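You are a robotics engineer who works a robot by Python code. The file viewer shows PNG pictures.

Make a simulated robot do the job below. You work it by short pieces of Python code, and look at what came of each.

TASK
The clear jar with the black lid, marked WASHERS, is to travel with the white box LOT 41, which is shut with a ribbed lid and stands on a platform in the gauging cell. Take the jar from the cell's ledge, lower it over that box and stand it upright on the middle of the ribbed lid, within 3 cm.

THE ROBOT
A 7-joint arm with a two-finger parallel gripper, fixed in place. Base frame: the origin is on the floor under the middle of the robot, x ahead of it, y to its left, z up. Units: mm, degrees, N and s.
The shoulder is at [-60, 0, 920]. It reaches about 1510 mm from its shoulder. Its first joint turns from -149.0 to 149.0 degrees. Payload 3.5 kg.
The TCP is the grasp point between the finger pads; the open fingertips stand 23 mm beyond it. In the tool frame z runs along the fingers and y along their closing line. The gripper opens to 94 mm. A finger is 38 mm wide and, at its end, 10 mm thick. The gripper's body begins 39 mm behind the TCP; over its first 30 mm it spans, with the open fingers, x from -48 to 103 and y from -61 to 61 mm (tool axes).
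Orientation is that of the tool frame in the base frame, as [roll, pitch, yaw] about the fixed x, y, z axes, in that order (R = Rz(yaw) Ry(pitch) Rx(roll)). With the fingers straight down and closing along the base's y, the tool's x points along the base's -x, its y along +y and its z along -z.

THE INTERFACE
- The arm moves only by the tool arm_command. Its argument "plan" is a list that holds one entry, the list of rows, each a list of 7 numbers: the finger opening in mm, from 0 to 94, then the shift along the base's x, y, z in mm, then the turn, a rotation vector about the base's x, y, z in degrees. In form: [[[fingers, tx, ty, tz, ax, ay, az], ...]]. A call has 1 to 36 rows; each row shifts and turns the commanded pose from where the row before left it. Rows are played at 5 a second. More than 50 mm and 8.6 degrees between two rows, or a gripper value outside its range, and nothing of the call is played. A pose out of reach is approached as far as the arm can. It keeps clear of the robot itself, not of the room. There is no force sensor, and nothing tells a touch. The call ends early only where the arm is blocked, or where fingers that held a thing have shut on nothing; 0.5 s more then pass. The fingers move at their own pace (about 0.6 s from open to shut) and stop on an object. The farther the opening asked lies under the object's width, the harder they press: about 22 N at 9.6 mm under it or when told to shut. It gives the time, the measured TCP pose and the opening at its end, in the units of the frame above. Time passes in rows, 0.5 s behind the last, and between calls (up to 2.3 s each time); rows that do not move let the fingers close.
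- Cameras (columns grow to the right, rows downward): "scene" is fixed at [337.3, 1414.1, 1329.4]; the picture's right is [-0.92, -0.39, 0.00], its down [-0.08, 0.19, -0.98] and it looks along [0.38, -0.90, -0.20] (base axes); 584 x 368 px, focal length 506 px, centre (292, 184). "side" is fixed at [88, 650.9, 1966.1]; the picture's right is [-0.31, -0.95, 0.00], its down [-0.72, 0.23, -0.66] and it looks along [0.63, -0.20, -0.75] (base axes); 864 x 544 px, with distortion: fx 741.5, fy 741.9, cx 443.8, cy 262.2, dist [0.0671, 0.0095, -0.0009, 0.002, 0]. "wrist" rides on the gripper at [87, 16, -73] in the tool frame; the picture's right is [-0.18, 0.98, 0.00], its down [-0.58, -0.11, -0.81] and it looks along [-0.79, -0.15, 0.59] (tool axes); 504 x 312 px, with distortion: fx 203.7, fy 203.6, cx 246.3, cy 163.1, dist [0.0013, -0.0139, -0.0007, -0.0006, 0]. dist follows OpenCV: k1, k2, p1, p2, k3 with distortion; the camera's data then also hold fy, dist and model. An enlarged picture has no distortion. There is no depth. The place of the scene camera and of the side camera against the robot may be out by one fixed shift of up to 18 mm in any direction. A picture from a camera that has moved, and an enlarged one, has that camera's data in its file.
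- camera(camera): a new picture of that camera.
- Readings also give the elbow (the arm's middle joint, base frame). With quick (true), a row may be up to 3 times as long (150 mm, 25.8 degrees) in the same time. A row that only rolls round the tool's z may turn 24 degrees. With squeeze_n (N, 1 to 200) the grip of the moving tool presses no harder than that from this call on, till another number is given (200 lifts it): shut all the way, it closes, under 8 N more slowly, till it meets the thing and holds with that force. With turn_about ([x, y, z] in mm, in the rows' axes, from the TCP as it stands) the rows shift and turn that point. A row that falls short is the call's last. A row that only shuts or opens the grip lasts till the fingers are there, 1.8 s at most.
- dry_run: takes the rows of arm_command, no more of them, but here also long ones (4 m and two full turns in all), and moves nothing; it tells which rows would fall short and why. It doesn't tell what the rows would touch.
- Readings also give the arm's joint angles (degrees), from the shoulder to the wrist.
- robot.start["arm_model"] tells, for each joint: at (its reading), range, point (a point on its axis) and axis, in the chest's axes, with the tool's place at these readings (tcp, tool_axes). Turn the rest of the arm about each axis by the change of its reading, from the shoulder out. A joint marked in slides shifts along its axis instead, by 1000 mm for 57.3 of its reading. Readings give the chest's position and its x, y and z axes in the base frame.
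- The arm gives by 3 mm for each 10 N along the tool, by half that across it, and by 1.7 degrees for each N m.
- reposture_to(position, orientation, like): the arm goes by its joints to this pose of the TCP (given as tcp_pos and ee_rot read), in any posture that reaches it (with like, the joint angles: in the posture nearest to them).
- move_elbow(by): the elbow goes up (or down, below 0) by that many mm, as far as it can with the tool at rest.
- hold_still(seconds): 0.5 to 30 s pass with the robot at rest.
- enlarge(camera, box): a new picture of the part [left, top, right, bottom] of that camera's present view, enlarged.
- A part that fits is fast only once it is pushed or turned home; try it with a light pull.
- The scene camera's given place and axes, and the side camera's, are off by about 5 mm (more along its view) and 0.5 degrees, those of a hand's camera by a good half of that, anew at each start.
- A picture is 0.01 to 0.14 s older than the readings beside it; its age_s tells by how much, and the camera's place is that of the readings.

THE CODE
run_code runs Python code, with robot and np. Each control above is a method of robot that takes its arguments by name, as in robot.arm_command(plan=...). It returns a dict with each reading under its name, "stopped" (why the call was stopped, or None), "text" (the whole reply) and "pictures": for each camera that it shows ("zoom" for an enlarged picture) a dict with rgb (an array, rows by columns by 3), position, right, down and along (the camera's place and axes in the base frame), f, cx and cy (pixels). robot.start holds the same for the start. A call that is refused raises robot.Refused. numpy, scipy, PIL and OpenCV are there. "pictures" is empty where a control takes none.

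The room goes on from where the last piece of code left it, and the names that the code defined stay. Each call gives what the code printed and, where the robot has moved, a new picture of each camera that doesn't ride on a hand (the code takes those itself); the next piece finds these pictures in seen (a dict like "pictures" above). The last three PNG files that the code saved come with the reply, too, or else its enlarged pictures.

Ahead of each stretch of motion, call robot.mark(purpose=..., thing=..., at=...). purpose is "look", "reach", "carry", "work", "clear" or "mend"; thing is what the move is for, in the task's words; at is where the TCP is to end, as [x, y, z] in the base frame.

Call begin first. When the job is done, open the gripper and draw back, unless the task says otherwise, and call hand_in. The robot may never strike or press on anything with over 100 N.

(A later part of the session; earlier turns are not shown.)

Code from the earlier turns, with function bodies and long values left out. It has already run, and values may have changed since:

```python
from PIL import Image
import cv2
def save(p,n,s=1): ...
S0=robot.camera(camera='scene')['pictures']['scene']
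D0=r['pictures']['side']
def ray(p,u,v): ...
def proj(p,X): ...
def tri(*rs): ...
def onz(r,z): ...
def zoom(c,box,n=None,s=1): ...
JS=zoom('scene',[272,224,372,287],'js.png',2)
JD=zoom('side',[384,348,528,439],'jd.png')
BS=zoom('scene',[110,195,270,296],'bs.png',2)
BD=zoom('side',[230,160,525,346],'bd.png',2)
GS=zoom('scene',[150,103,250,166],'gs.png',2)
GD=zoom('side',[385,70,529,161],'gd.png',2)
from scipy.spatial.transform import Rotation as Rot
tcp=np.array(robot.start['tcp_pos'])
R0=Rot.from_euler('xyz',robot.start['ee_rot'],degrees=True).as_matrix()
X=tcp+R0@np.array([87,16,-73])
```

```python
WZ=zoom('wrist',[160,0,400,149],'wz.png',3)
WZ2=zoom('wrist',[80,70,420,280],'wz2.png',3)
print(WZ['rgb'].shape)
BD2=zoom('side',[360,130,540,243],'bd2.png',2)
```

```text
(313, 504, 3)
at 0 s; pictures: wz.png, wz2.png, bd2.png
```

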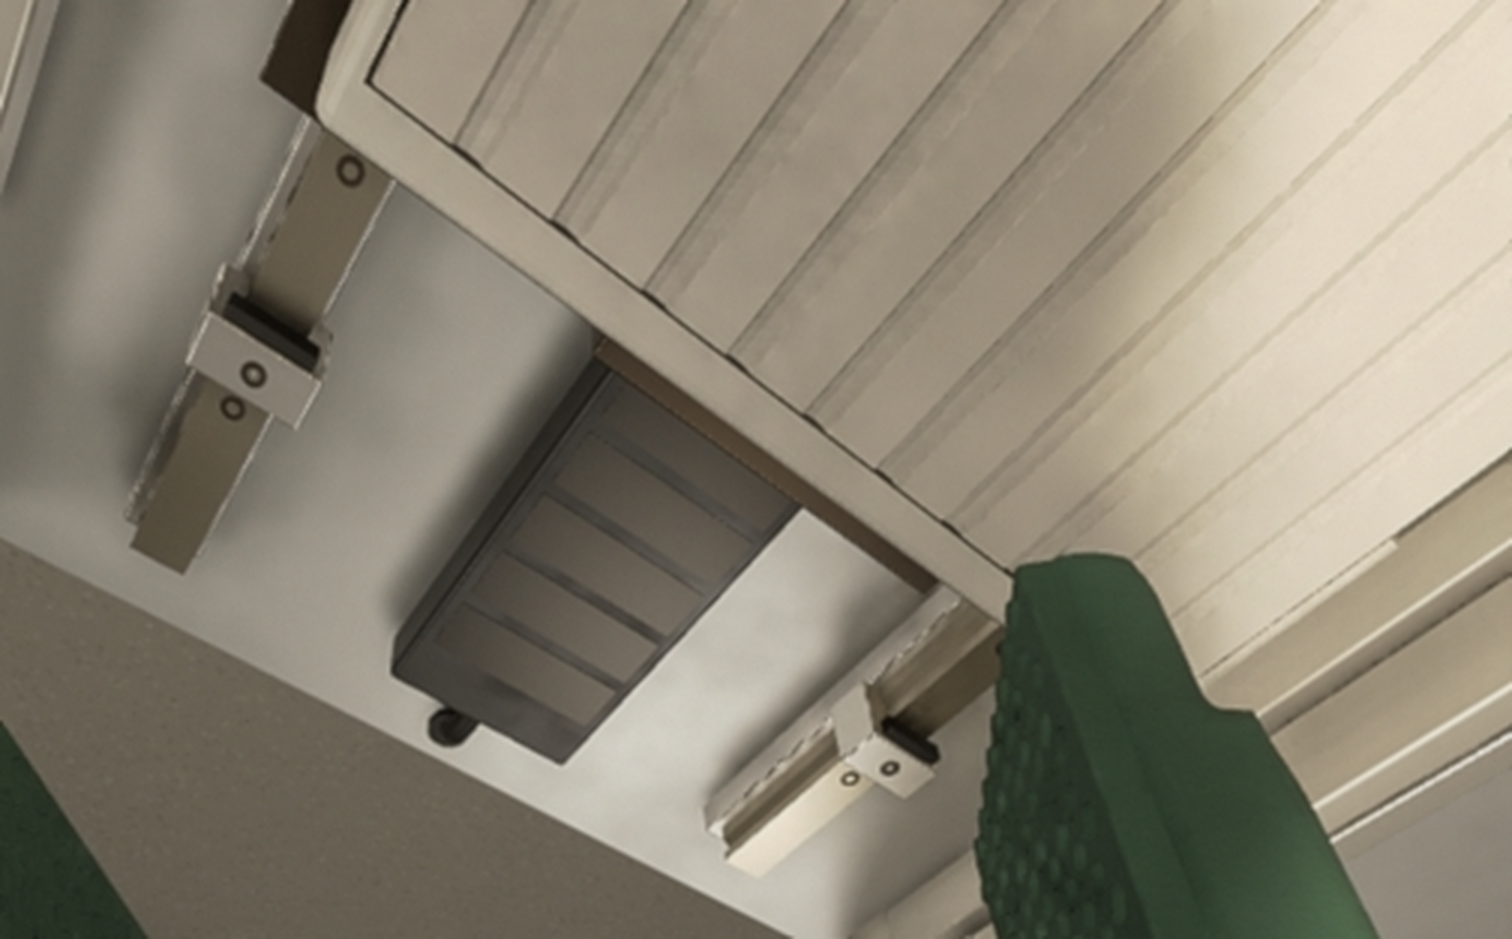

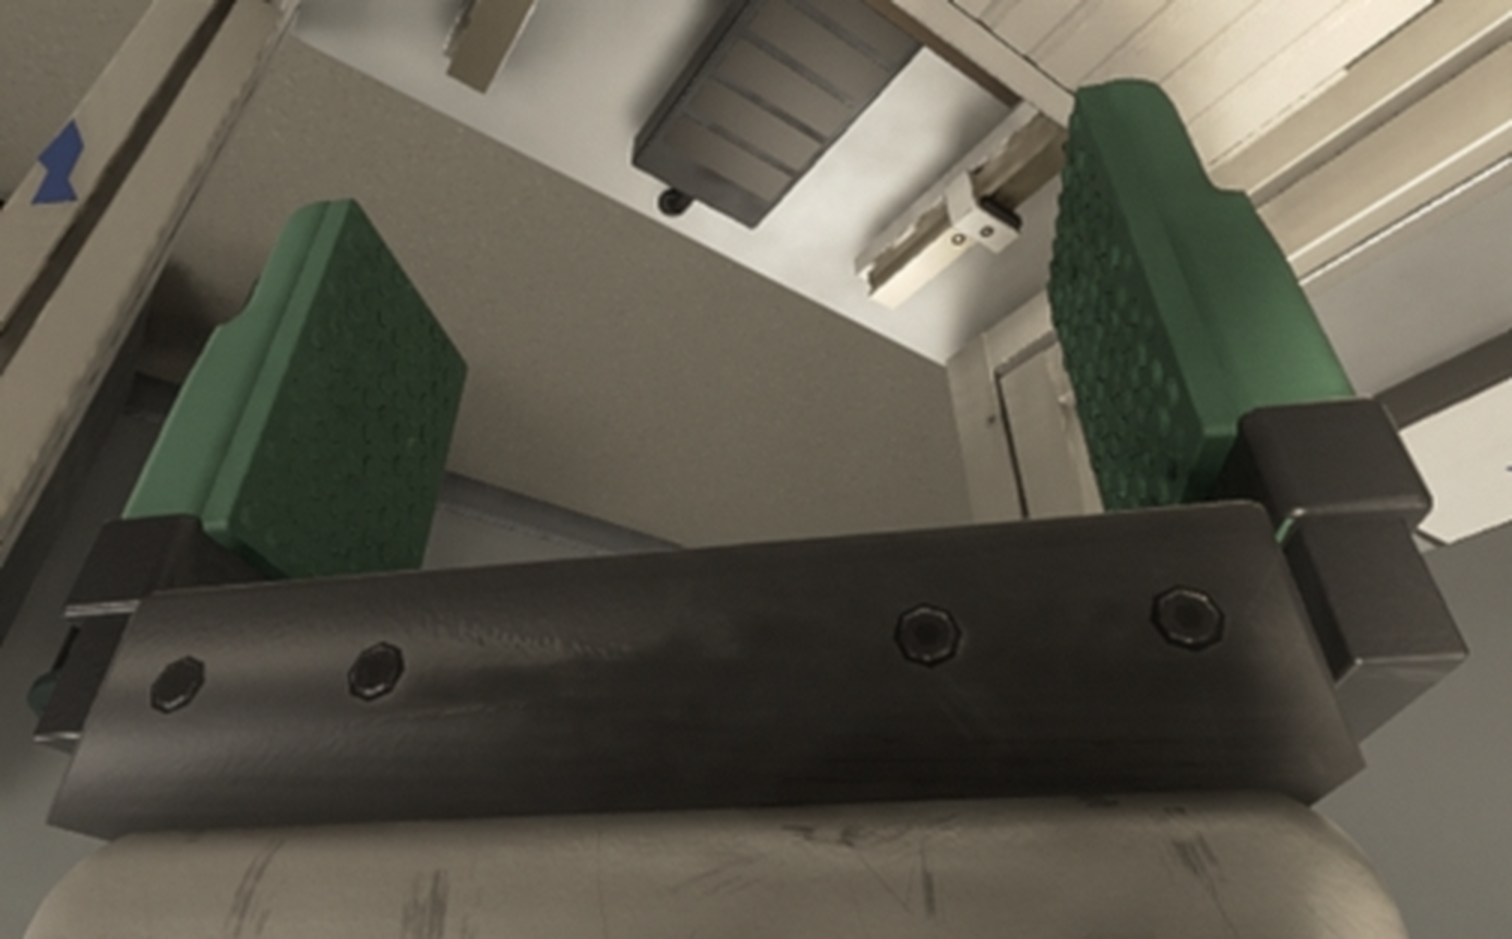

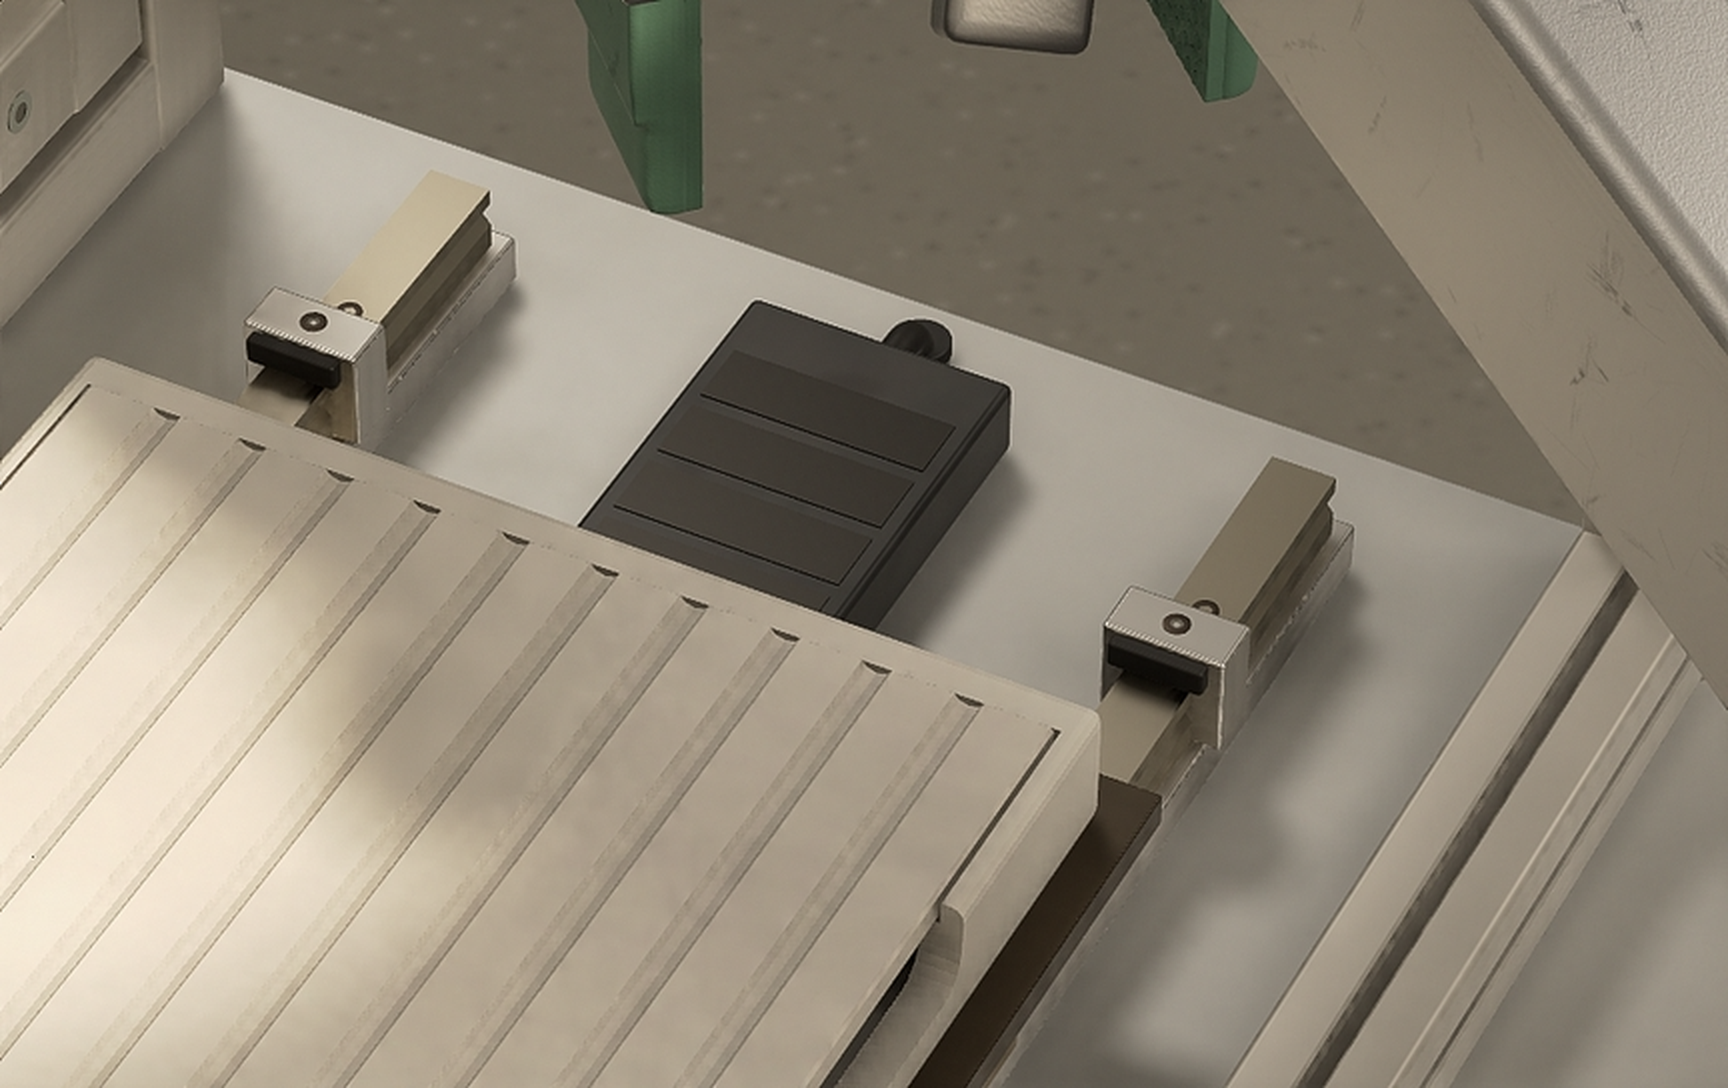

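```python
from scipy.optimize import least_squares
def Rm(e): return Rot.from_euler('xyz',e,degrees=True).as_matrix()
def fix(p,cam,x,Rt=None):
    q=dict(p)
    if cam=='scene': dp=x[0:3]+x[3:6]; dr=x[6:9]
    elif cam=='side': dp=x[0:3]+x[9:12]; dr=x[12:15]
    else:
        Rt=p.get('Rt',R0); dp=Rt@x[15:18]; dr=Rt@x[18:21]
    Q=Rot.from_rotvec(np.radians(dr)).as_matrix()
    q['position']=p['position']+dp
    for k in('right','down','along'): q[k]=Q@p[k]
    return q
def O(cam,p,u,v,s,sig): return (cam,p,np.array([u,v])/s,sig/s)
pts={
 'nl':[O('scene',BS,203,457,2,2),O('side',BD,277,681,2,2)],
 'nr':[O('scene',BS,997,358,2,2),O('side',BD,928,954,2,2)],
 'fl':[O('scene',BS,109,163,2,2),O('side',BD2,89,386,2,3)],
 'fr':[O('scene',BS,738,102,2,4),O('side',BD2,1058,731,2,3),O('wrist',WZ,368,81,3,3)],
 'pin':[O('scene',BS,615,406,2,2),O('side',BD,553,833,2,2)],
 'stopnl':[O('side',BD,113,1016,2,2),O('scene',S0,297,594,2,2)],
 'stopnr':[O('scene',BS,1085,617,2,2),O('side',D0,708,763,2,1.5)],
 'jar':[O('scene',JS,567,142,2,3),O('side',JD,425.5,174,1,2)],
 'sfr':[O('side',BD2,1176,623,2,2),O('wrist',WZ,253,374,3,2)],
 'sfl':[O('side',BD2,314,321,2,2),O('wrist',WZ,890,768,3,2)],
 'rr1':[O('side',BD2,1335,479,2,3),O('wrist',WZ,131,545,3,3)],
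 'rr2':[O('side',BD2,1274,458,2,3),O('wrist',WZ,184,574,3,3)],
 'rl1':[O('side',BD2,490,190,2,3),O('wrist',WZ,725,859,3,3)],
 'sc1':[O('scene',GS,560,294,2,2),O('side',GD,650,592,2,2),O('wrist',WZ2,1187,618,3,5)],
 'sc2':[O('scene',GS,605,286,2,2),O('side',GD,772,567,2,2),O('wrist',WZ2,927,634,3,5)],
 'sc3':[O('scene',GS,713,268,2,2),O('side',GD,1068,509,2,3),O('wrist',WZ2,376,670,3,5)],
}
known=[(tcp+R0@np.array([19,47,23]),[O('scene',GS,520,631,2,5),O('side',GD,578,970,2,6),O('wrist',WZ2,1076,88,3,10)]),
       (tcp+R0@np.array([19,-47,23]),[O('scene',GS,756,572,2,5),O('side',GD,1207,838,2,6),O('wrist',WZ2,353,199,3,8)]),
       (tcp+R0@np.array([-19,-47,23]),[O('scene',GS,613,563,2,5),O('side',GD,1121,688,2,8),O('wrist',WZ2,468,367,3,8)])]
def solve():
    names=list(pts)
    x0=np.concatenate([np.zeros(21)]+[tri(*[ray(o[1],*o[2]) for o in pts[n]])[0] for n in names])
    pri=np.array([9]*3+[5]*3+[.4]*3+[5]*3+[.4]*3+[2.5]*3+[.25]*3)
    def res(x):
        r=[x[:21]/pri]; P={n:x[21+3*i:24+3*i] for i,n in enumerate(names)}
        for X,obs in [(P[n],pts[n]) for n in names]+known:
            for c,p,uv,s in obs: r.append((proj(fix(p,c,x),X)-uv)/s)
        zs=np.array([P[n][2] for n in('nl','nr','fl','fr')]); r.append((zs-zs.mean())/0.5)
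        zs=np.array([P[n][2] for n in('sfr','sfl','stopnr','stopnl')]); r.append((zs-zs.mean())/0.7)
        return np.concatenate(r)
    s=least_squares(res,x0)
    C=np.linalg.inv(s.jac.T@s.jac); sd=np.sqrt(np.diag(C))
    print('cost',s.cost,len(s.fun)); print(np.round(s.x[:21].reshape(-1,3),2).tolist())
    P={n:s.x[21+3*i:24+3*i] for i,n in enumerate(names)}
    for i,n in enumerate(names): print(n,P[n],sd[21+3*i:24+3*i],x0[21+3*i:24+3*i])
    return s.x[:21],P,s
XC,P,sol=solve()
print(sol.fun[21:])
lid=np.mean([P[n] for n in('nl','nr','fl','fr')],0); print('lid',lid)
for a,b in(('nl','nr'),('fl','fr'),('nl','fl'),('nr','fr'),('nl','fr'),('nr','fl')): print(a,b,np.linalg.norm(P[a]-P[b]))
```

```text
cost 6.689246396913793 119
[[2.08, -3.21, -10.58], [-2.62, 0.48, -0.97], [0.3, 0.42, -0.13], [3.26, -1.47, -2.29], [0.08, 0.01, 0.02], [-0.0, 1.81, -1.35], [0.14, 0.02, -0.07]]
nl [968.5 669.1 971.9] [1.6 1.8 1.2] [965.5 673.9 990.4]
nr [813.2 512.  971.7] [1.6 1.4 1.2] [811.7 516.4 989.3]
fl [1185.9  451.9  971.9] [1.6 1.1 1.2] [1181.9  457.7  992.3]
fr [1030.7  295.7  971.7] [0.9 0.8 1.2] [1027.6  300.1  991.3]
pin [882.9 603.3 977.1] [1.6 1.6 1.3] [880.7 608.  995. ]
stopnl [892.3 735.8 932.6] [2.  2.1 1.6] [890.4 740.3 950. ]
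stopnr [747.1 589.4 932.7] [2.  2.  1.5] [745.7 593.6 950.1]
jar [672.9 444.3 987. ] [2.1 1.6 1.4] [ 671.9  448.5 1004.3]
sfr [1089.9  247.9  932.8] [1.3 1.  1.5] [1081.8  252.1  949.3]
sfl [1235.5  393.   932.7] [2.  1.  1.6] [1238.7  392.5  933.7]
rr1 [1130.1  197.5  923.7] [2.6 1.8 3.2] [1119.1  204.   942.1]
rr2 [1141.2  207.2  922.8] [3.  1.9 3.5] [1127.8  214.4  943.7]
rl1 [1276.5  342.1  923. ] [5.3 1.4 4.6] [1280.3  341.2  923.5]
sc1 [1025.1  357.  1192. ] [0.8 0.6 0.7] [1026.3  357.2 1202. ]
sc2 [1025.3  339.5 1191.9] [0.8 0.6 0.7] [1025.2  340.2 1202.6]
sc3 [1024.9  296.8 1192. ] [0.9 0.7 0.7] [1021.8  300.8 1204.2]
[-0.   0.2  0.1 -0.   0.1 -0.2 -0.2 -0.1 -0.4  0.1  0.3  0.3  1.1  0.2
 -0.5 -0.4 -0.1 -0.  -0.4 -0.3  0.2  0.4 -0.1 -0.1  0.4 -0.2  0.1  0.
 -0.1 -0.1  0.1  0.1 -0.  -0.1  0.3  0.2  0.3  0.1 -0.1 -0.2 -0.1 -0.3
 -0.1  0.1 -0.2  0.1 -0.2  0.1 -0.2  0.1 -0.  -0.  -0.  -0.  -0.  -0.1
  0.  -0.   0.  -0.2  0.   0.2  0.1 -0.   0.1  0.2  0.1  0.3 -0.1  0.
  0.   0.3  0.3 -0.1  0.9  0.1 -0.4 -0.5 -0.3 -0.2 -0.5  0.4  0.1 -0.5
 -0.6 -0.4 -0.6 -0.7  0.4  0.1  0.2 -0.2  0.2 -0.2  0.2 -0.   0.  -0.2]
lid [999.6 482.2 971.8]
nl nr 220.87537252683506
fl fr 220.19471713290918
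nl fl 307.35790708391056
nr fr 306.7390222848688
nl fr 378.5653942162909
nr fl 377.5139106391682
at 0 s; pictures: none, as the robot has not moved
```

```python
js=fix(JS,'scene',XC); jd=fix(JD,'side',XC); s0=fix(S0,'scene',XC); d0=fix(D0,'side',XC)
J=P['jar']
from PIL import ImageDraw
def circ(p,c,r,z): return np.array([proj(p,[c[0]+r*np.cos(t),c[1]+r*np.sin(t),z]) for t in np.linspace(0,2*np.pi,90)])
for r in (26,27,28,31,32,33):
    a=circ(js,J,r,980)*2; b=circ(jd,J,r,980); a2=circ(js,J,r,950)*2; b2=circ(jd,J,r,950)
    print(r,a[:,0].min(),a[:,0].max(),b[:,0].min(),b[:,0].max(),'|',a2[:,0].min(),a2[:,0].max(),b2[:,0].min(),b2[:,0].max())
for z in (892,895,898,901,904):
  for r in (29,32):
    print(z,r,(circ(js,J,r,z)*2)[:,1].max(),circ(jd,J,r,z)[:,1].max())
print('lamp near',tri(ray(s0,412,-5),ray(d0,283,362)))
print('lamp far',tri(ray(s0,274,25),ray(d0,540,33)))
print('blue',tri(ray(s0,380.5,258),ray(d0,435.5,478)))
print('estop screw',tri(ray(js,369/2,22/2),ray(d0,1186/2,568/2)))
print('sensor',tri(ray(s0,222/2,376/2),ray(d0,467/2,433/2)))
zoom('scene',[340,0,584,154],'l.png',2)
```

```text
26 423.12848139893566 710.5657882704688 323.23208249891655 527.084325395761 | 421.2506529067959 707.0057297074712 324.076129657881 523.9565079384911
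27 417.61367536106945 716.111115765659 319.31200127281016 531.0068812592488 | 415.7680020034802 712.5184542869025 320.2324154534058 527.8025832028487
28 412.09928238857526 721.6572177155127 315.39188175413483 534.9295593486214 | 410.2857593679612 718.0319442751882 316.3886644337475 531.6487759747467
31 395.5585813992985 738.3001719157862 303.63129343708385 546.6983270291813 | 393.84148061221515 734.5770082875886 304.8571904783851 543.188059389541
32 390.0458402242971 743.8493733072531 299.7110207425213 550.6214940792269 | 388.36087059194415 740.0935615059315 301.0132921927049 547.0347222454585
33 384.53351188270494 749.39934996509 295.79070975258435 554.5447833837254 | 382.8806686115346 745.6108809306703 297.1693570891971 550.8815026358466
892 29 698.3985584534439 460.9997188708056
892 32 705.1351077808738 471.1404382766822
895 29 682.7372437338977 455.4125071533873
895 32 689.4343030848249 465.56327685308395
898 29 667.0573857448051 449.8039002634895
898 32 673.7148567128306 459.964722892169
901 29 651.3589515333263 444.1737750722027
901 32 657.9767354450801 454.34465307312985
904 29 635.6419080684952 438.5220075039931
904 32 642.2199059827842 448.7029431254625
lamp near (array([ 467.4,  669.4, 1427.5]), [0.3, 0.3])
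lamp far (array([ 855.7,  276.4, 1434.7]), [1.3, 1.3])
blue (array([527.5, 520.5, 985.9]), [0.3, 0.3])
estop screw (array([836.4, 122.8, 901.1]), [0.2, 0.2])
sensor (array([ 983.3,  710.9, 1117.4]), [0.3, 0.3])
at 0 s; pictures: l.png
```

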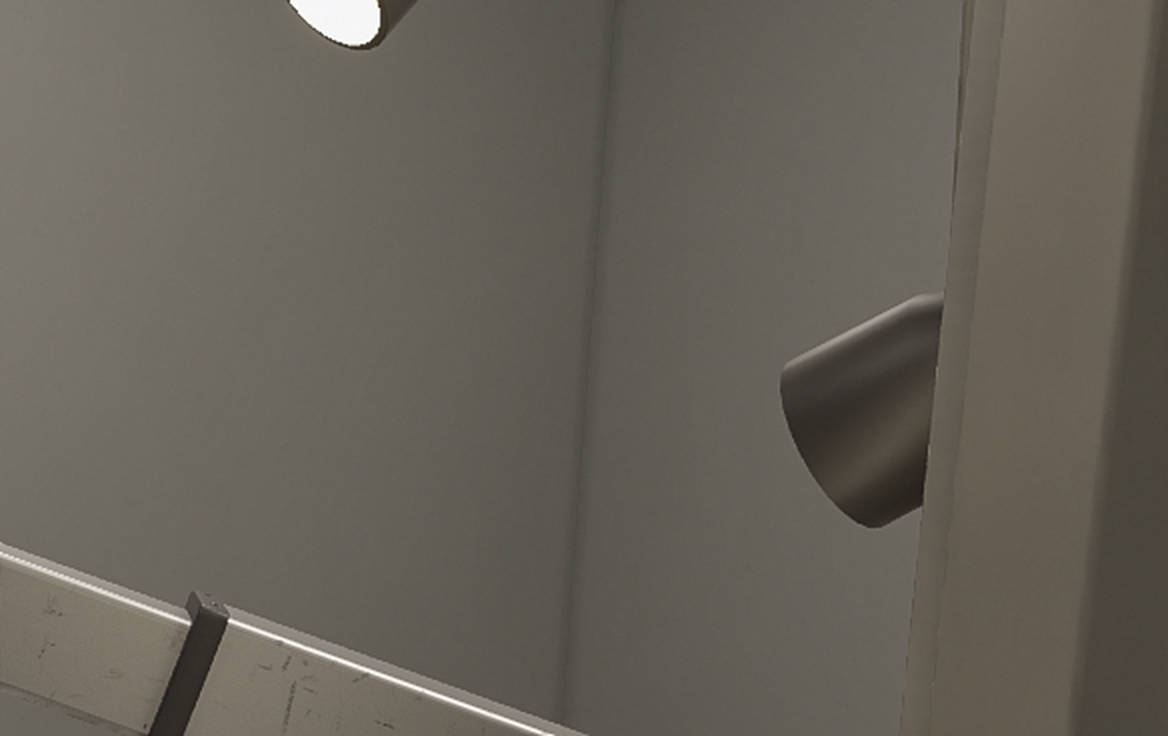

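```python
u=(P['fl']-P['nl']+P['fr']-P['nr']); u[2]=0; u/=np.linalg.norm(u); n=np.array([-u[1],u[0],0]); print(np.round(u,3).tolist(),np.round(n,3).tolist())
def line2(r1,r2):
    A=[];b=[]
    for o,d in (r1,r2):
        m=np.cross(d,u); A.append([m@n,m[2]]); b.append(m@o)
    return np.linalg.solve(A,b)
e=line2(ray(js,245/2,515/2),ray(jd,167,268)); print('rail edge from jar axis',e[0]-J@n,'z',e[1])
print('shoulder', [ (z,(circ(js,J,33,z)*2)[np.argmin(circ(js,J,33,z)[:,0])]) for z in (950,955,960)])
def smooth(t): return t*t*(3-2*t)
def bez(ctrl,N=400):
    from math import comb
    ctrl=np.array(ctrl,float);k=len(ctrl)-1;t=np.linspace(0,1,N)[:,None]
    return sum(comb(k,i)*t**i*(1-t)**(k-i)*ctrl[i] for i in range(k+1))
def rows_along(path,nr,grip,yaw=0,yawend=1.0):
    s=np.r_[0,np.cumsum(np.linalg.norm(np.diff(path,axis=0),axis=1))]
    t=np.linspace(0,1,nr+1); ss=smooth(t)*s[-1]
    Q=np.array([np.interp(ss,s,path[:,i]) for i in range(3)]).T
    Y=yaw*smooth(np.clip(t/yawend,0,1))
    return [[grip,*map(float,d),0,0,float(a)] for d,a in zip(np.diff(Q,axis=0),np.diff(Y))]
pre=np.array([J[0],J[1],1035.])
path=bez([tcp,[J[0]+110,J[1]-37,1140],[J[0],J[1],1125],pre])
rows1=rows_along(path,15,94,yaw=45,yawend=0.85)
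print(np.array(rows1))
print(robot.dry_run(plan=[rows1+[[94,0,0,-80,0,0,0],[94,0,0,130,0,0,0],[94,float(lid[0]-J[0]),float(lid[1]-J[1]),0,0,0,0],[94,0,0,-55,0,0,0]]])['text'])
```

```text
[0.708, -0.706, 0.0] [0.706, 0.708, 0.0]
rail edge from jar axis 64.5599070612526 z 926.5152709370327
shoulder [(950, array([382.9, 333. ])), (955, array([383.2, 306.9])), (960, array([383.4, 280.9]))]
[[ 94.   -5.4   1.8  -0.1   0.    0.    0.8]
 [ 94.  -15.2   5.   -0.3   0.    0.    2.2]
 [ 94.  -23.5   7.8  -0.5   0.    0.    3.3]
 [ 94.  -30.2  10.   -0.8   0.    0.    4.2]
 [ 94.  -35.5  11.8  -1.2   0.    0.    4.8]
 [ 94.  -39.2  13.1  -1.9   0.    0.    5.2]
 [ 94.  -41.4  13.8  -2.9   0.    0.    5.3]
 [ 94.  -42.1  14.   -4.4   0.    0.    5.1]
 [ 94.  -41.   13.7  -6.7   0.    0.    4.7]
 [ 94.  -38.   12.7 -10.2   0.    0.    4. ]
 [ 94.  -32.3  10.8 -15.4   0.    0.    3.1]
 [ 94.  -22.3   7.5 -21.2   0.    0.    1.9]
 [ 94.   -9.9   3.3 -22.3   0.    0.    0.4]
 [ 94.   -2.3   0.8 -15.8   0.    0.    0. ]
 [ 94.   -0.2   0.1  -5.7   0.    0.    0. ]]
would fall short: row 4, 5, 6, 7, 8, 9, 10, 11, 12, 13, 14, 15, 16, 17, 18 (row 4: the arm would meet the robot's body; short by 32.0 mm and 4.0 degrees; another posture of the arm reaches the last pose)
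at 0 s; pictures: scene, side
```

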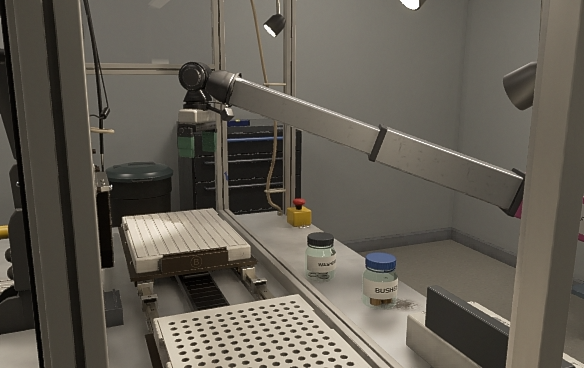

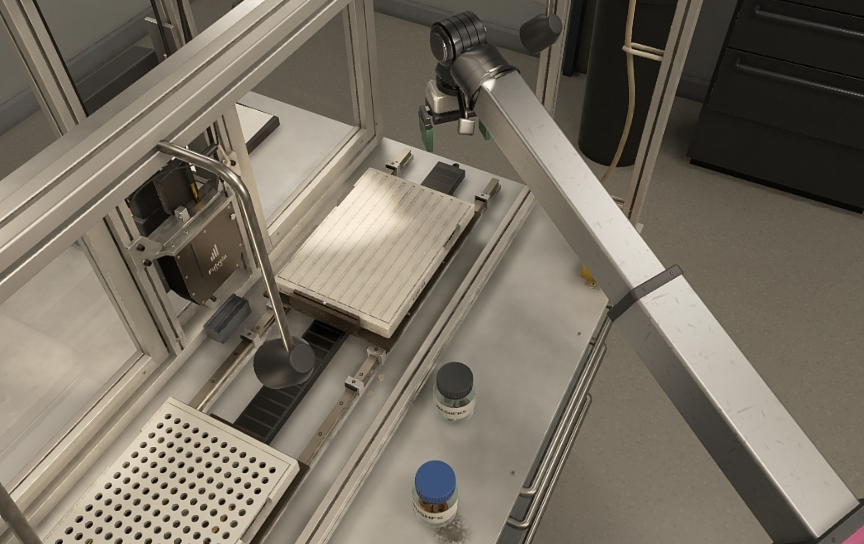

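```python
pre=np.array([J[0],J[1],1030.])
path=bez([tcp,[J[0]+110,J[1]-37,1075],[J[0],J[1],1075],pre])
G=np.array([J[0],J[1],955.])
T=np.array([lid[0],lid[1],955+(lid[2]-897)])
cpath=bez([G,G+[0,0,90],G+[0,0,150],G+[30,3,135],T+[-60,-7,60],T+[0,0,60],T+[0,0,15]])
for yaw in (0,15,-15,45):
    rows1=rows_along(path,14,94,yaw=yaw,yawend=0.85)
    print(yaw,robot.dry_run(plan=[rows1+[[94,0,0,-75,0,0,0]]+rows_along(cpath,18,94)+[[94,0,0,-15,0,0,0],[94,0,0,100,0,0,0]]])['text'])
print(tcp+np.cumsum(np.array(rows1)[:,1:4],0))
print(G+np.cumsum(np.array(rows_along(cpath,18,94))[:,1:4],0))
```

```text
0 every row is in reach
15 would fall short: row 9, 10, 22, 23 (row 9: the arm would meet the robot's body; short by 4.0 mm and 0.0 degrees; another posture of the arm reaches the last pose)
-15 every row is in reach
45 would fall short: row 5, 6, 7, 8, 9, 10, 11, 12, 13, 14, 15, 20, 21, 22, 23, 24, 25, 26, 35 (row 5: the arm would meet the robot's body; short by 34.0 mm and 5.0 degrees; no clear posture reaches the last pose from here; it does with the tool turned by [-11.0, -11.0, 0.0] degrees about the base axes)
[[1045.5  320.1 1142.9]
 [1029.5  325.4 1138.9]
 [1005.   333.5 1132.7]
 [ 973.6  344.  1125.1]
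 [ 937.   356.2 1116.5]
 [ 896.8  369.5 1107.5]
 [ 854.9  383.5 1098.4]
 [ 813.   397.5 1089.4]
 [ 772.8  410.9 1080.7]
 [ 736.2  423.1 1071.8]
 [ 705.4  433.4 1062. ]
 [ 683.1  440.9 1049.9]
 [ 673.7  444.1 1036.1]
 [ 672.9  444.3 1030. ]]
[[ 672.9  444.3  958.9]
 [ 672.9  444.3  970.1]
 [ 673.1  444.3  987.7]
 [ 674.2  444.5 1010.7]
 [ 679.   445.  1037.8]
 [ 695.7  446.9 1063.6]
 [ 725.8  450.3 1078.3]
 [ 760.7  454.3 1084.7]
 [ 797.   458.5 1087.2]
 [ 833.5  462.8 1087.7]
 [ 868.9  466.9 1086.8]
 [ 902.6  470.8 1084.8]
 [ 933.4  474.4 1081.7]
 [ 960.4  477.6 1077. ]
 [ 982.1  480.1 1069.9]
 [ 995.7  481.7 1059.2]
 [ 999.4  482.1 1048.7]
 [ 999.6  482.2 1044.8]]
at 0 s; pictures: scene, side
```

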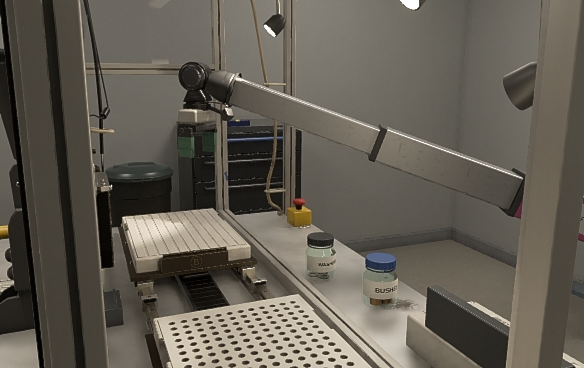

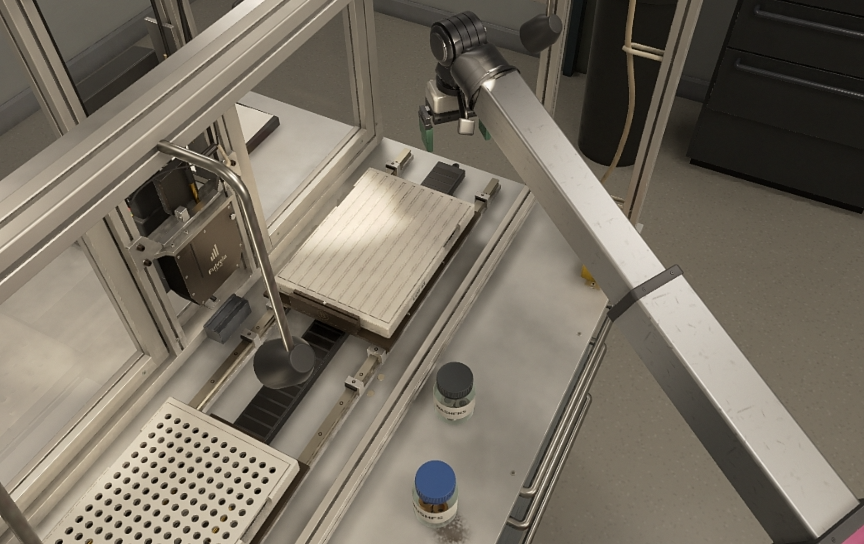

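```python
robot.mark(purpose='reach',thing='clear jar with the black lid, marked WASHERS',at=[float(v) for v in G])
r=robot.arm_command(plan=[rows_along(path,14,94)])
print(r['text'])
t1=np.array(r['tcp_pos']); R1=Rm(r['ee_rot'])
W1=robot.camera(camera='wrist')['pictures']['wrist']; W1['Rt']=R1
def overlay(p,cam,curves,points,name,s):
    q=fix(p,cam,XC); im=Image.fromarray(p['rgb']); im=im.resize((im.width*s,im.height*s),Image.LANCZOS); d=ImageDraw.Draw(im)
    for c,rr,z in curves: d.line([tuple(a) for a in circ(q,c,rr,z)*s],fill=(255,0,0))
    for X in points:
        a=proj(q,X)*s; d.ellipse([a[0]-3,a[1]-3,a[0]+3,a[1]+3],outline=(255,255,0))
    im.save(name)
def tips(t,R,o=94): return [t+R@np.array([19*sx,o/2*sy,23]) for sx in(1,-1) for sy in(1,-1)]
overlay(W1,'wrist',[(J,28,986)],[J]+tips(t1,R1),'w1.png',3)
A1=zoom('scene',[240,185,400,286]); overlay(A1,'scene',[(J,28,986)],[J]+tips(t1,R1),'a1.png',2)
B1=zoom('side',[340,300,560,438]); overlay(B1,'side',[(J,28,986)],[J]+tips(t1,R1),'b1.png',1)
```

```text
time: 3.8
tcp_pos: [672.3, 443.4, 1030.6]
ee_rot: [-179.9, -0.1, -180.0]
opening: 94.0
joint angles: [-31.1, 108.3, 9.8, 10.9, 0.0, -108.3, 31.1]
elbow: [590.0, 393.3, 1173.0]
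joints allow a turn about the tool's z of: [140.0, -30.0]
chest position: [-59.6, -0.1, 919.1]
chest axes: [[1.0, 0.0, 0.0003], [0.0, 1.0, -0.0009], [-0.0003, 0.0009, 1.0]]
at 4 s; pictures: scene, side, w1.png, a1.png, b1.png
```

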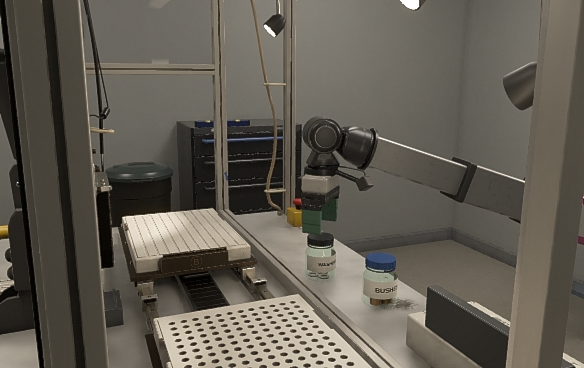

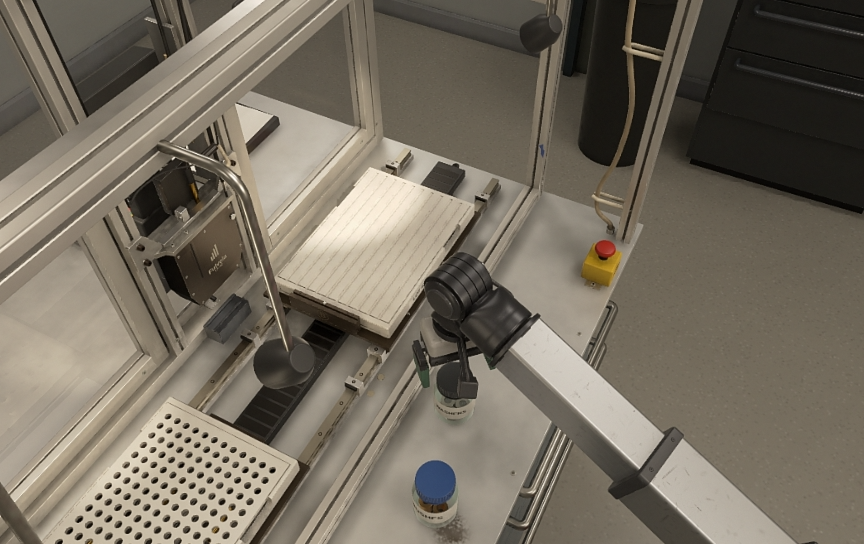

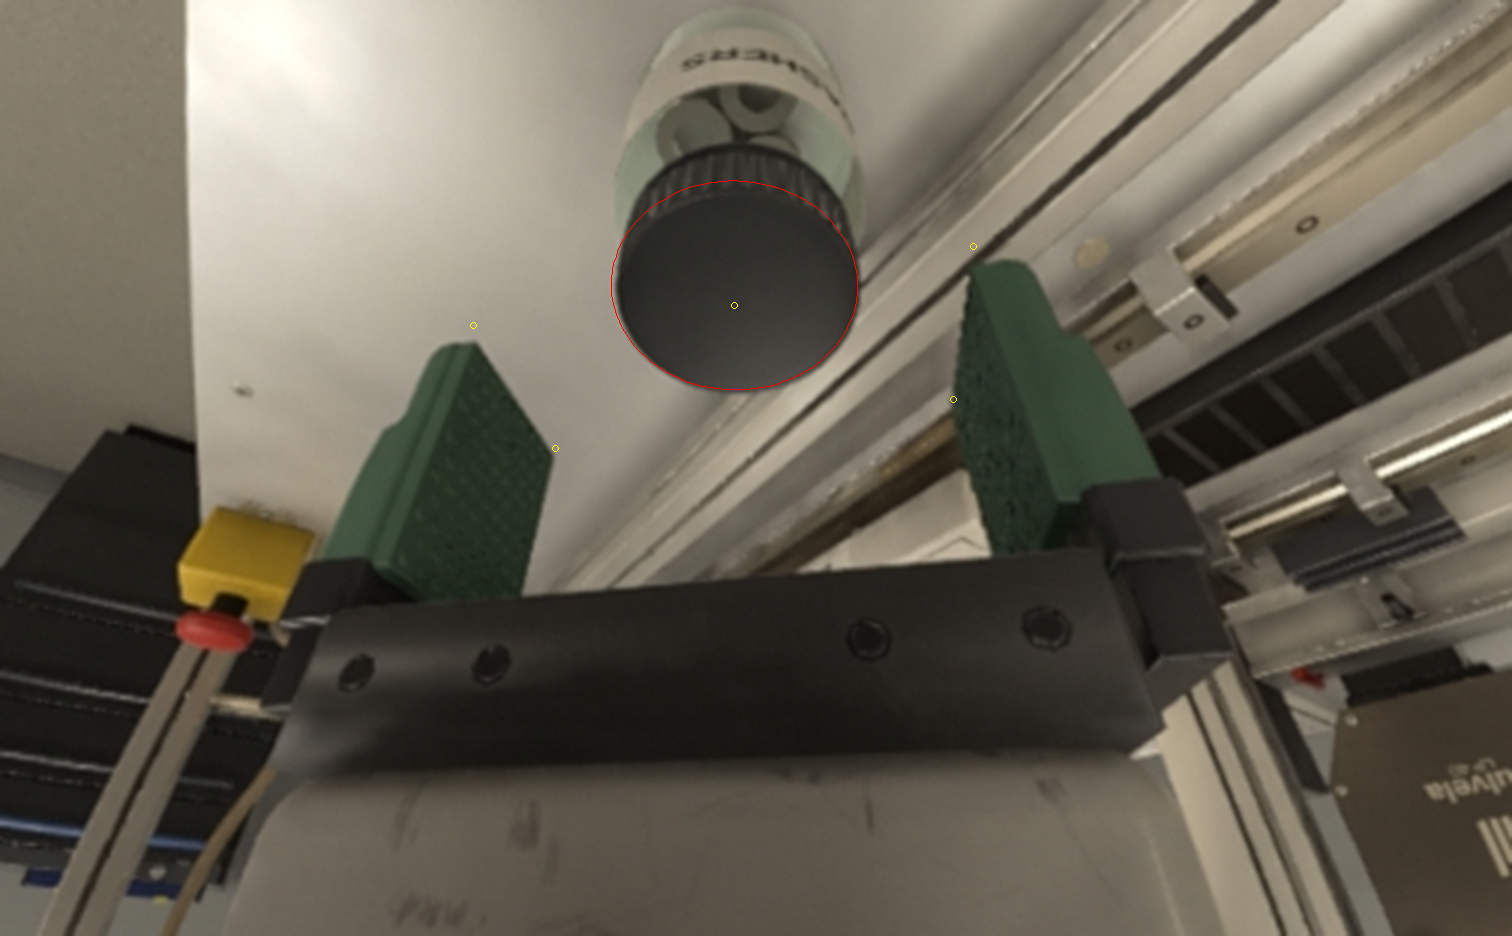

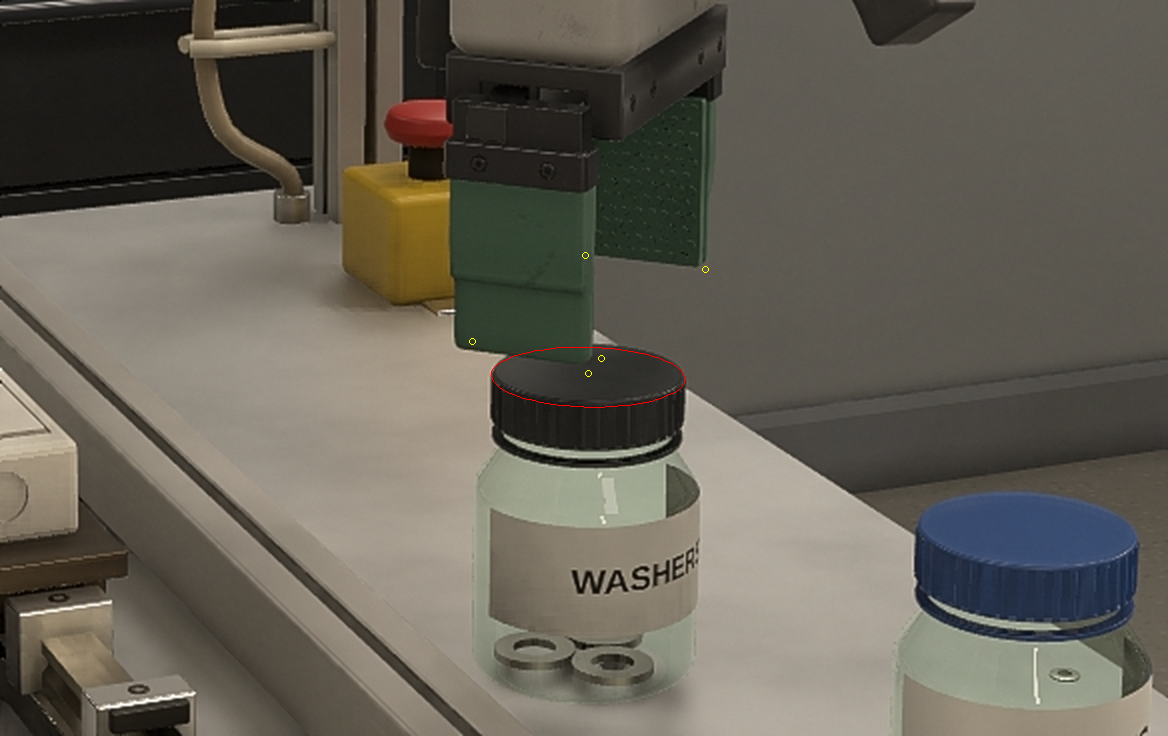

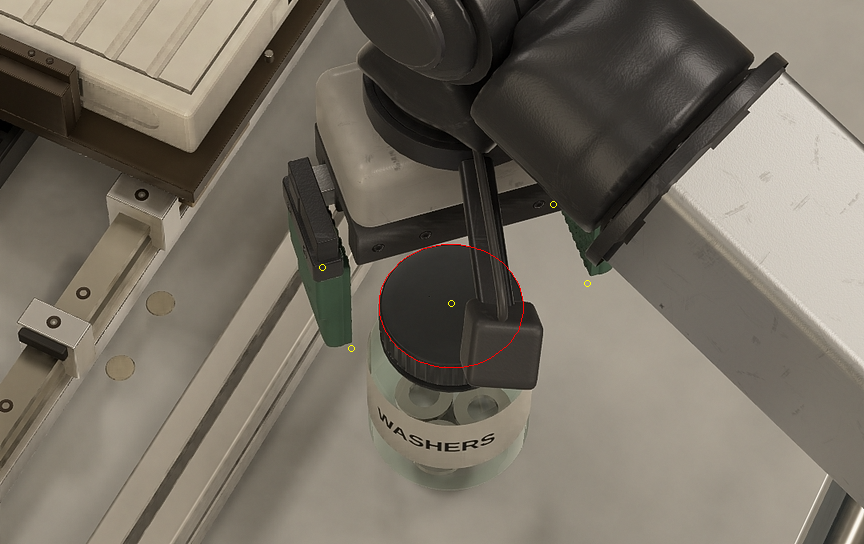

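```python
G=np.array([673.0,444.5,955.0])
rows=rows_along(np.array([t1,G]),6,94)+[[94,0,0,0,0,0,0],[50,0,0,0,0,0,0]]
r=robot.arm_command(plan=[rows]); print(r['text'])
t2=np.array(r['tcp_pos']); R2=Rm(r['ee_rot'])
W2=robot.camera(camera='wrist')['pictures']['wrist']; save(W2,'w2.png',2)
A2=zoom('scene',[240,185,400,286]); overlay(A2,'scene',[(J,28,986),(J,31,897.5)],tips(t2,R2,r['opening']),'a2.png',2)
```

```text
time: 6.3
tcp_pos: [673.6, 444.9, 955.9]
ee_rot: [-179.8, -0.1, -180.0]
opening: 65.3
joint angles: [-31.2, 103.7, 9.3, 10.3, -0.1, -103.7, 31.2]
elbow: [590.7, 395.7, 1104.7]
joints allow a turn about the tool's z of: [140.0, -200.0]
chest position: [-59.7, -0.1, 919.1]
chest axes: [[1.0, 0.0, 0.0003], [0.0, 1.0, -0.0009], [-0.0003, 0.0009, 1.0]]
at 6 s; pictures: scene, side, w2.png, a2.png
```

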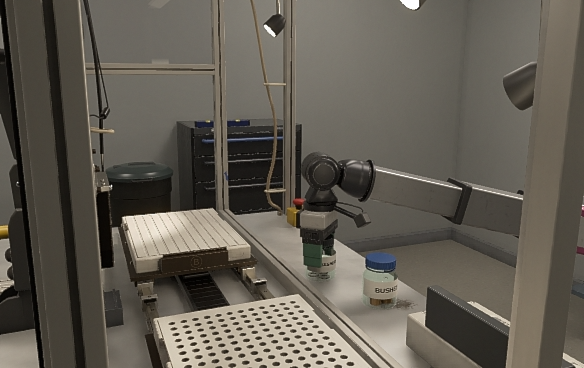

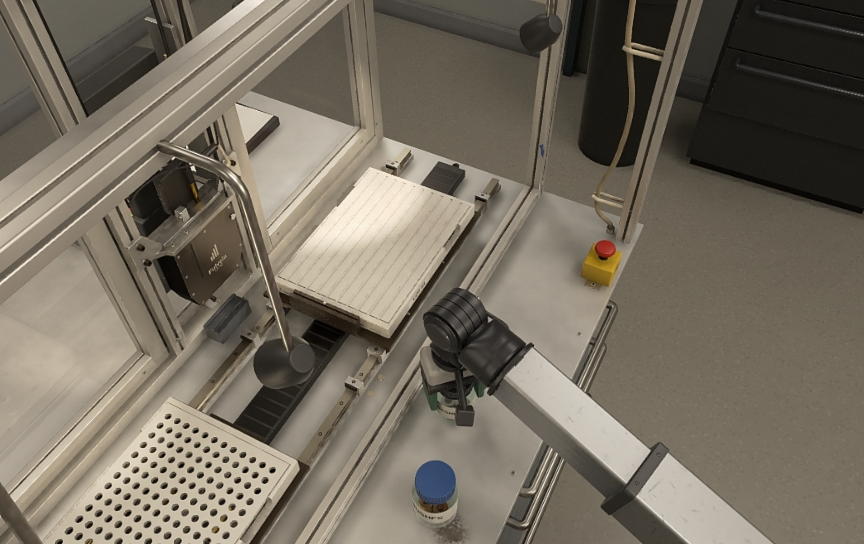

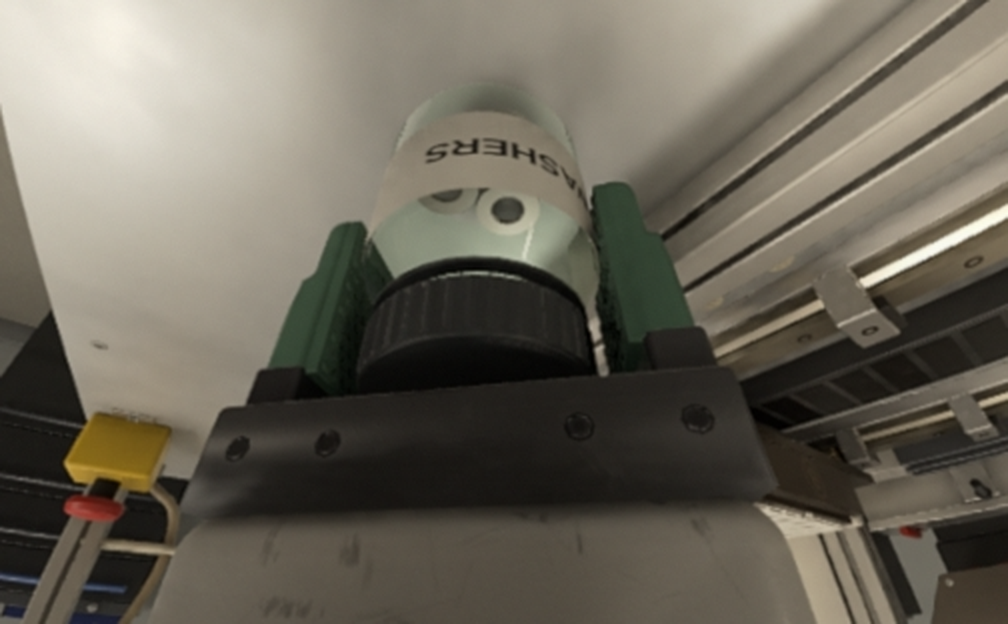

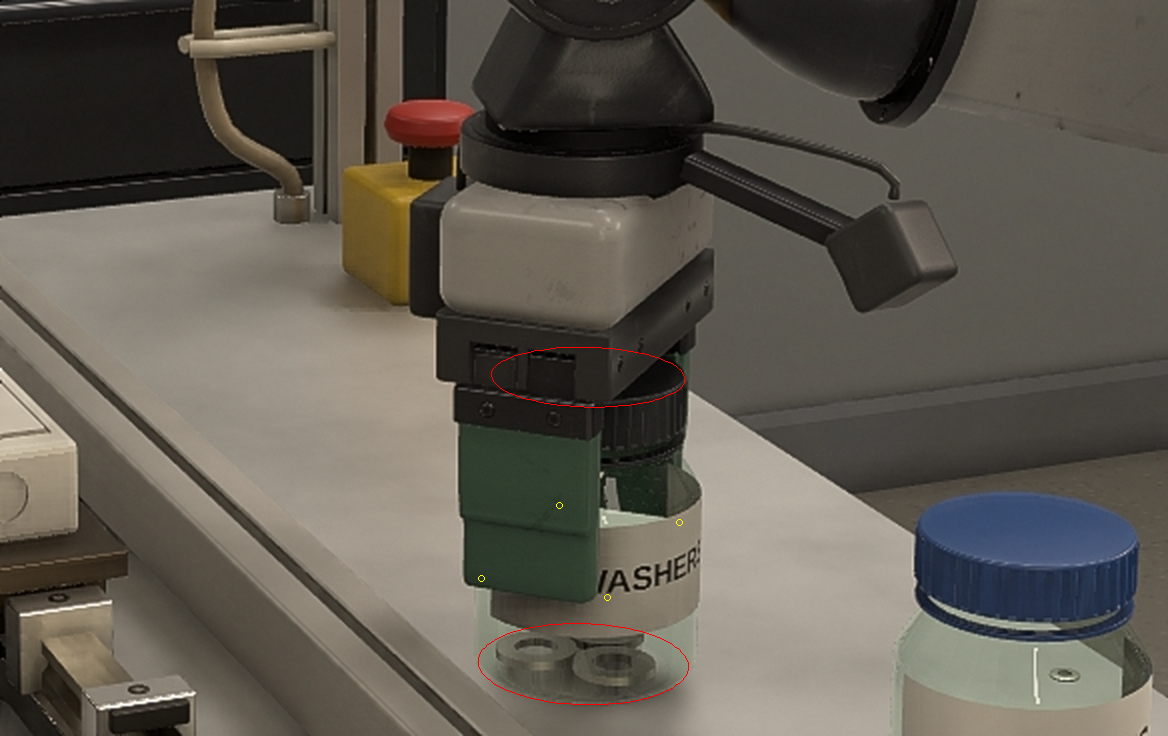

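```python
print('ledge screw',tri(ray(fix(A1,'scene',XC),1063/2,675/2),ray(d0,1158/2,667/2)))
T=np.array([lid[0],lid[1],lid[2]+(t2[2]-897.5)])
cpath=bez([t2,t2+[0,0,90],t2+[0,0,148],t2+[30,3,133],T+[-60,-7,60],T+[0,0,60],T+[0,0,15]])
rows=rows_along(cpath,18,50)
dr=robot.dry_run(plan=[rows])['text']; print(dr)
if 'every row' in dr:
    robot.mark(purpose='carry',thing='WASHERS jar, to the middle of the ribbed lid of box LOT 41',at=[float(v) for v in T])
    r=robot.arm_command(plan=[rows]); print(r['text'])
    t3=np.array(r['tcp_pos']); R3=Rm(r['ee_rot'])
    W3=robot.camera(camera='wrist')['pictures']['wrist']; save(W3,'w3.png',2)
    cs=[P[k] for k in('nl','nr','fl','fr')]
    A3=zoom('scene',[105,165,265,266]); overlay(A3,'scene',[(t3,31,t3[2]-58.4)],cs+[lid]+tips(t3,R3,r['opening']),'a3.png',2)
    B3=zoom('side',[230,160,525,346]); overlay(B3,'side',[(t3,31,t3[2]-58.4)],cs+[lid]+tips(t3,R3,r['opening']),'b3.png',2)
```

```text
ledge screw (array([654.4, 206.9, 870.3]), [91.5, 91.5])
every row is in reach
time: 10.3
tcp_pos: [999.6, 481.6, 1045.0]
ee_rot: [-179.8, 0.0, -180.0]
opening: 65.3
joint angles: [-24.4, 104.3, 18.5, 19.4, -0.2, -104.4, 24.3]
elbow: [912.7, 441.7, 1189.7]
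joints allow a turn about the tool's z of: [140.0, -190.0]
chest position: [-59.4, 0.0, 919.1]
chest axes: [[1.0, 0.0, 0.0], [0.0, 1.0, -0.001], [0.0, 0.001, 1.0]]
at 10 s; pictures: scene, side, w3.png, a3.png, b3.png
```

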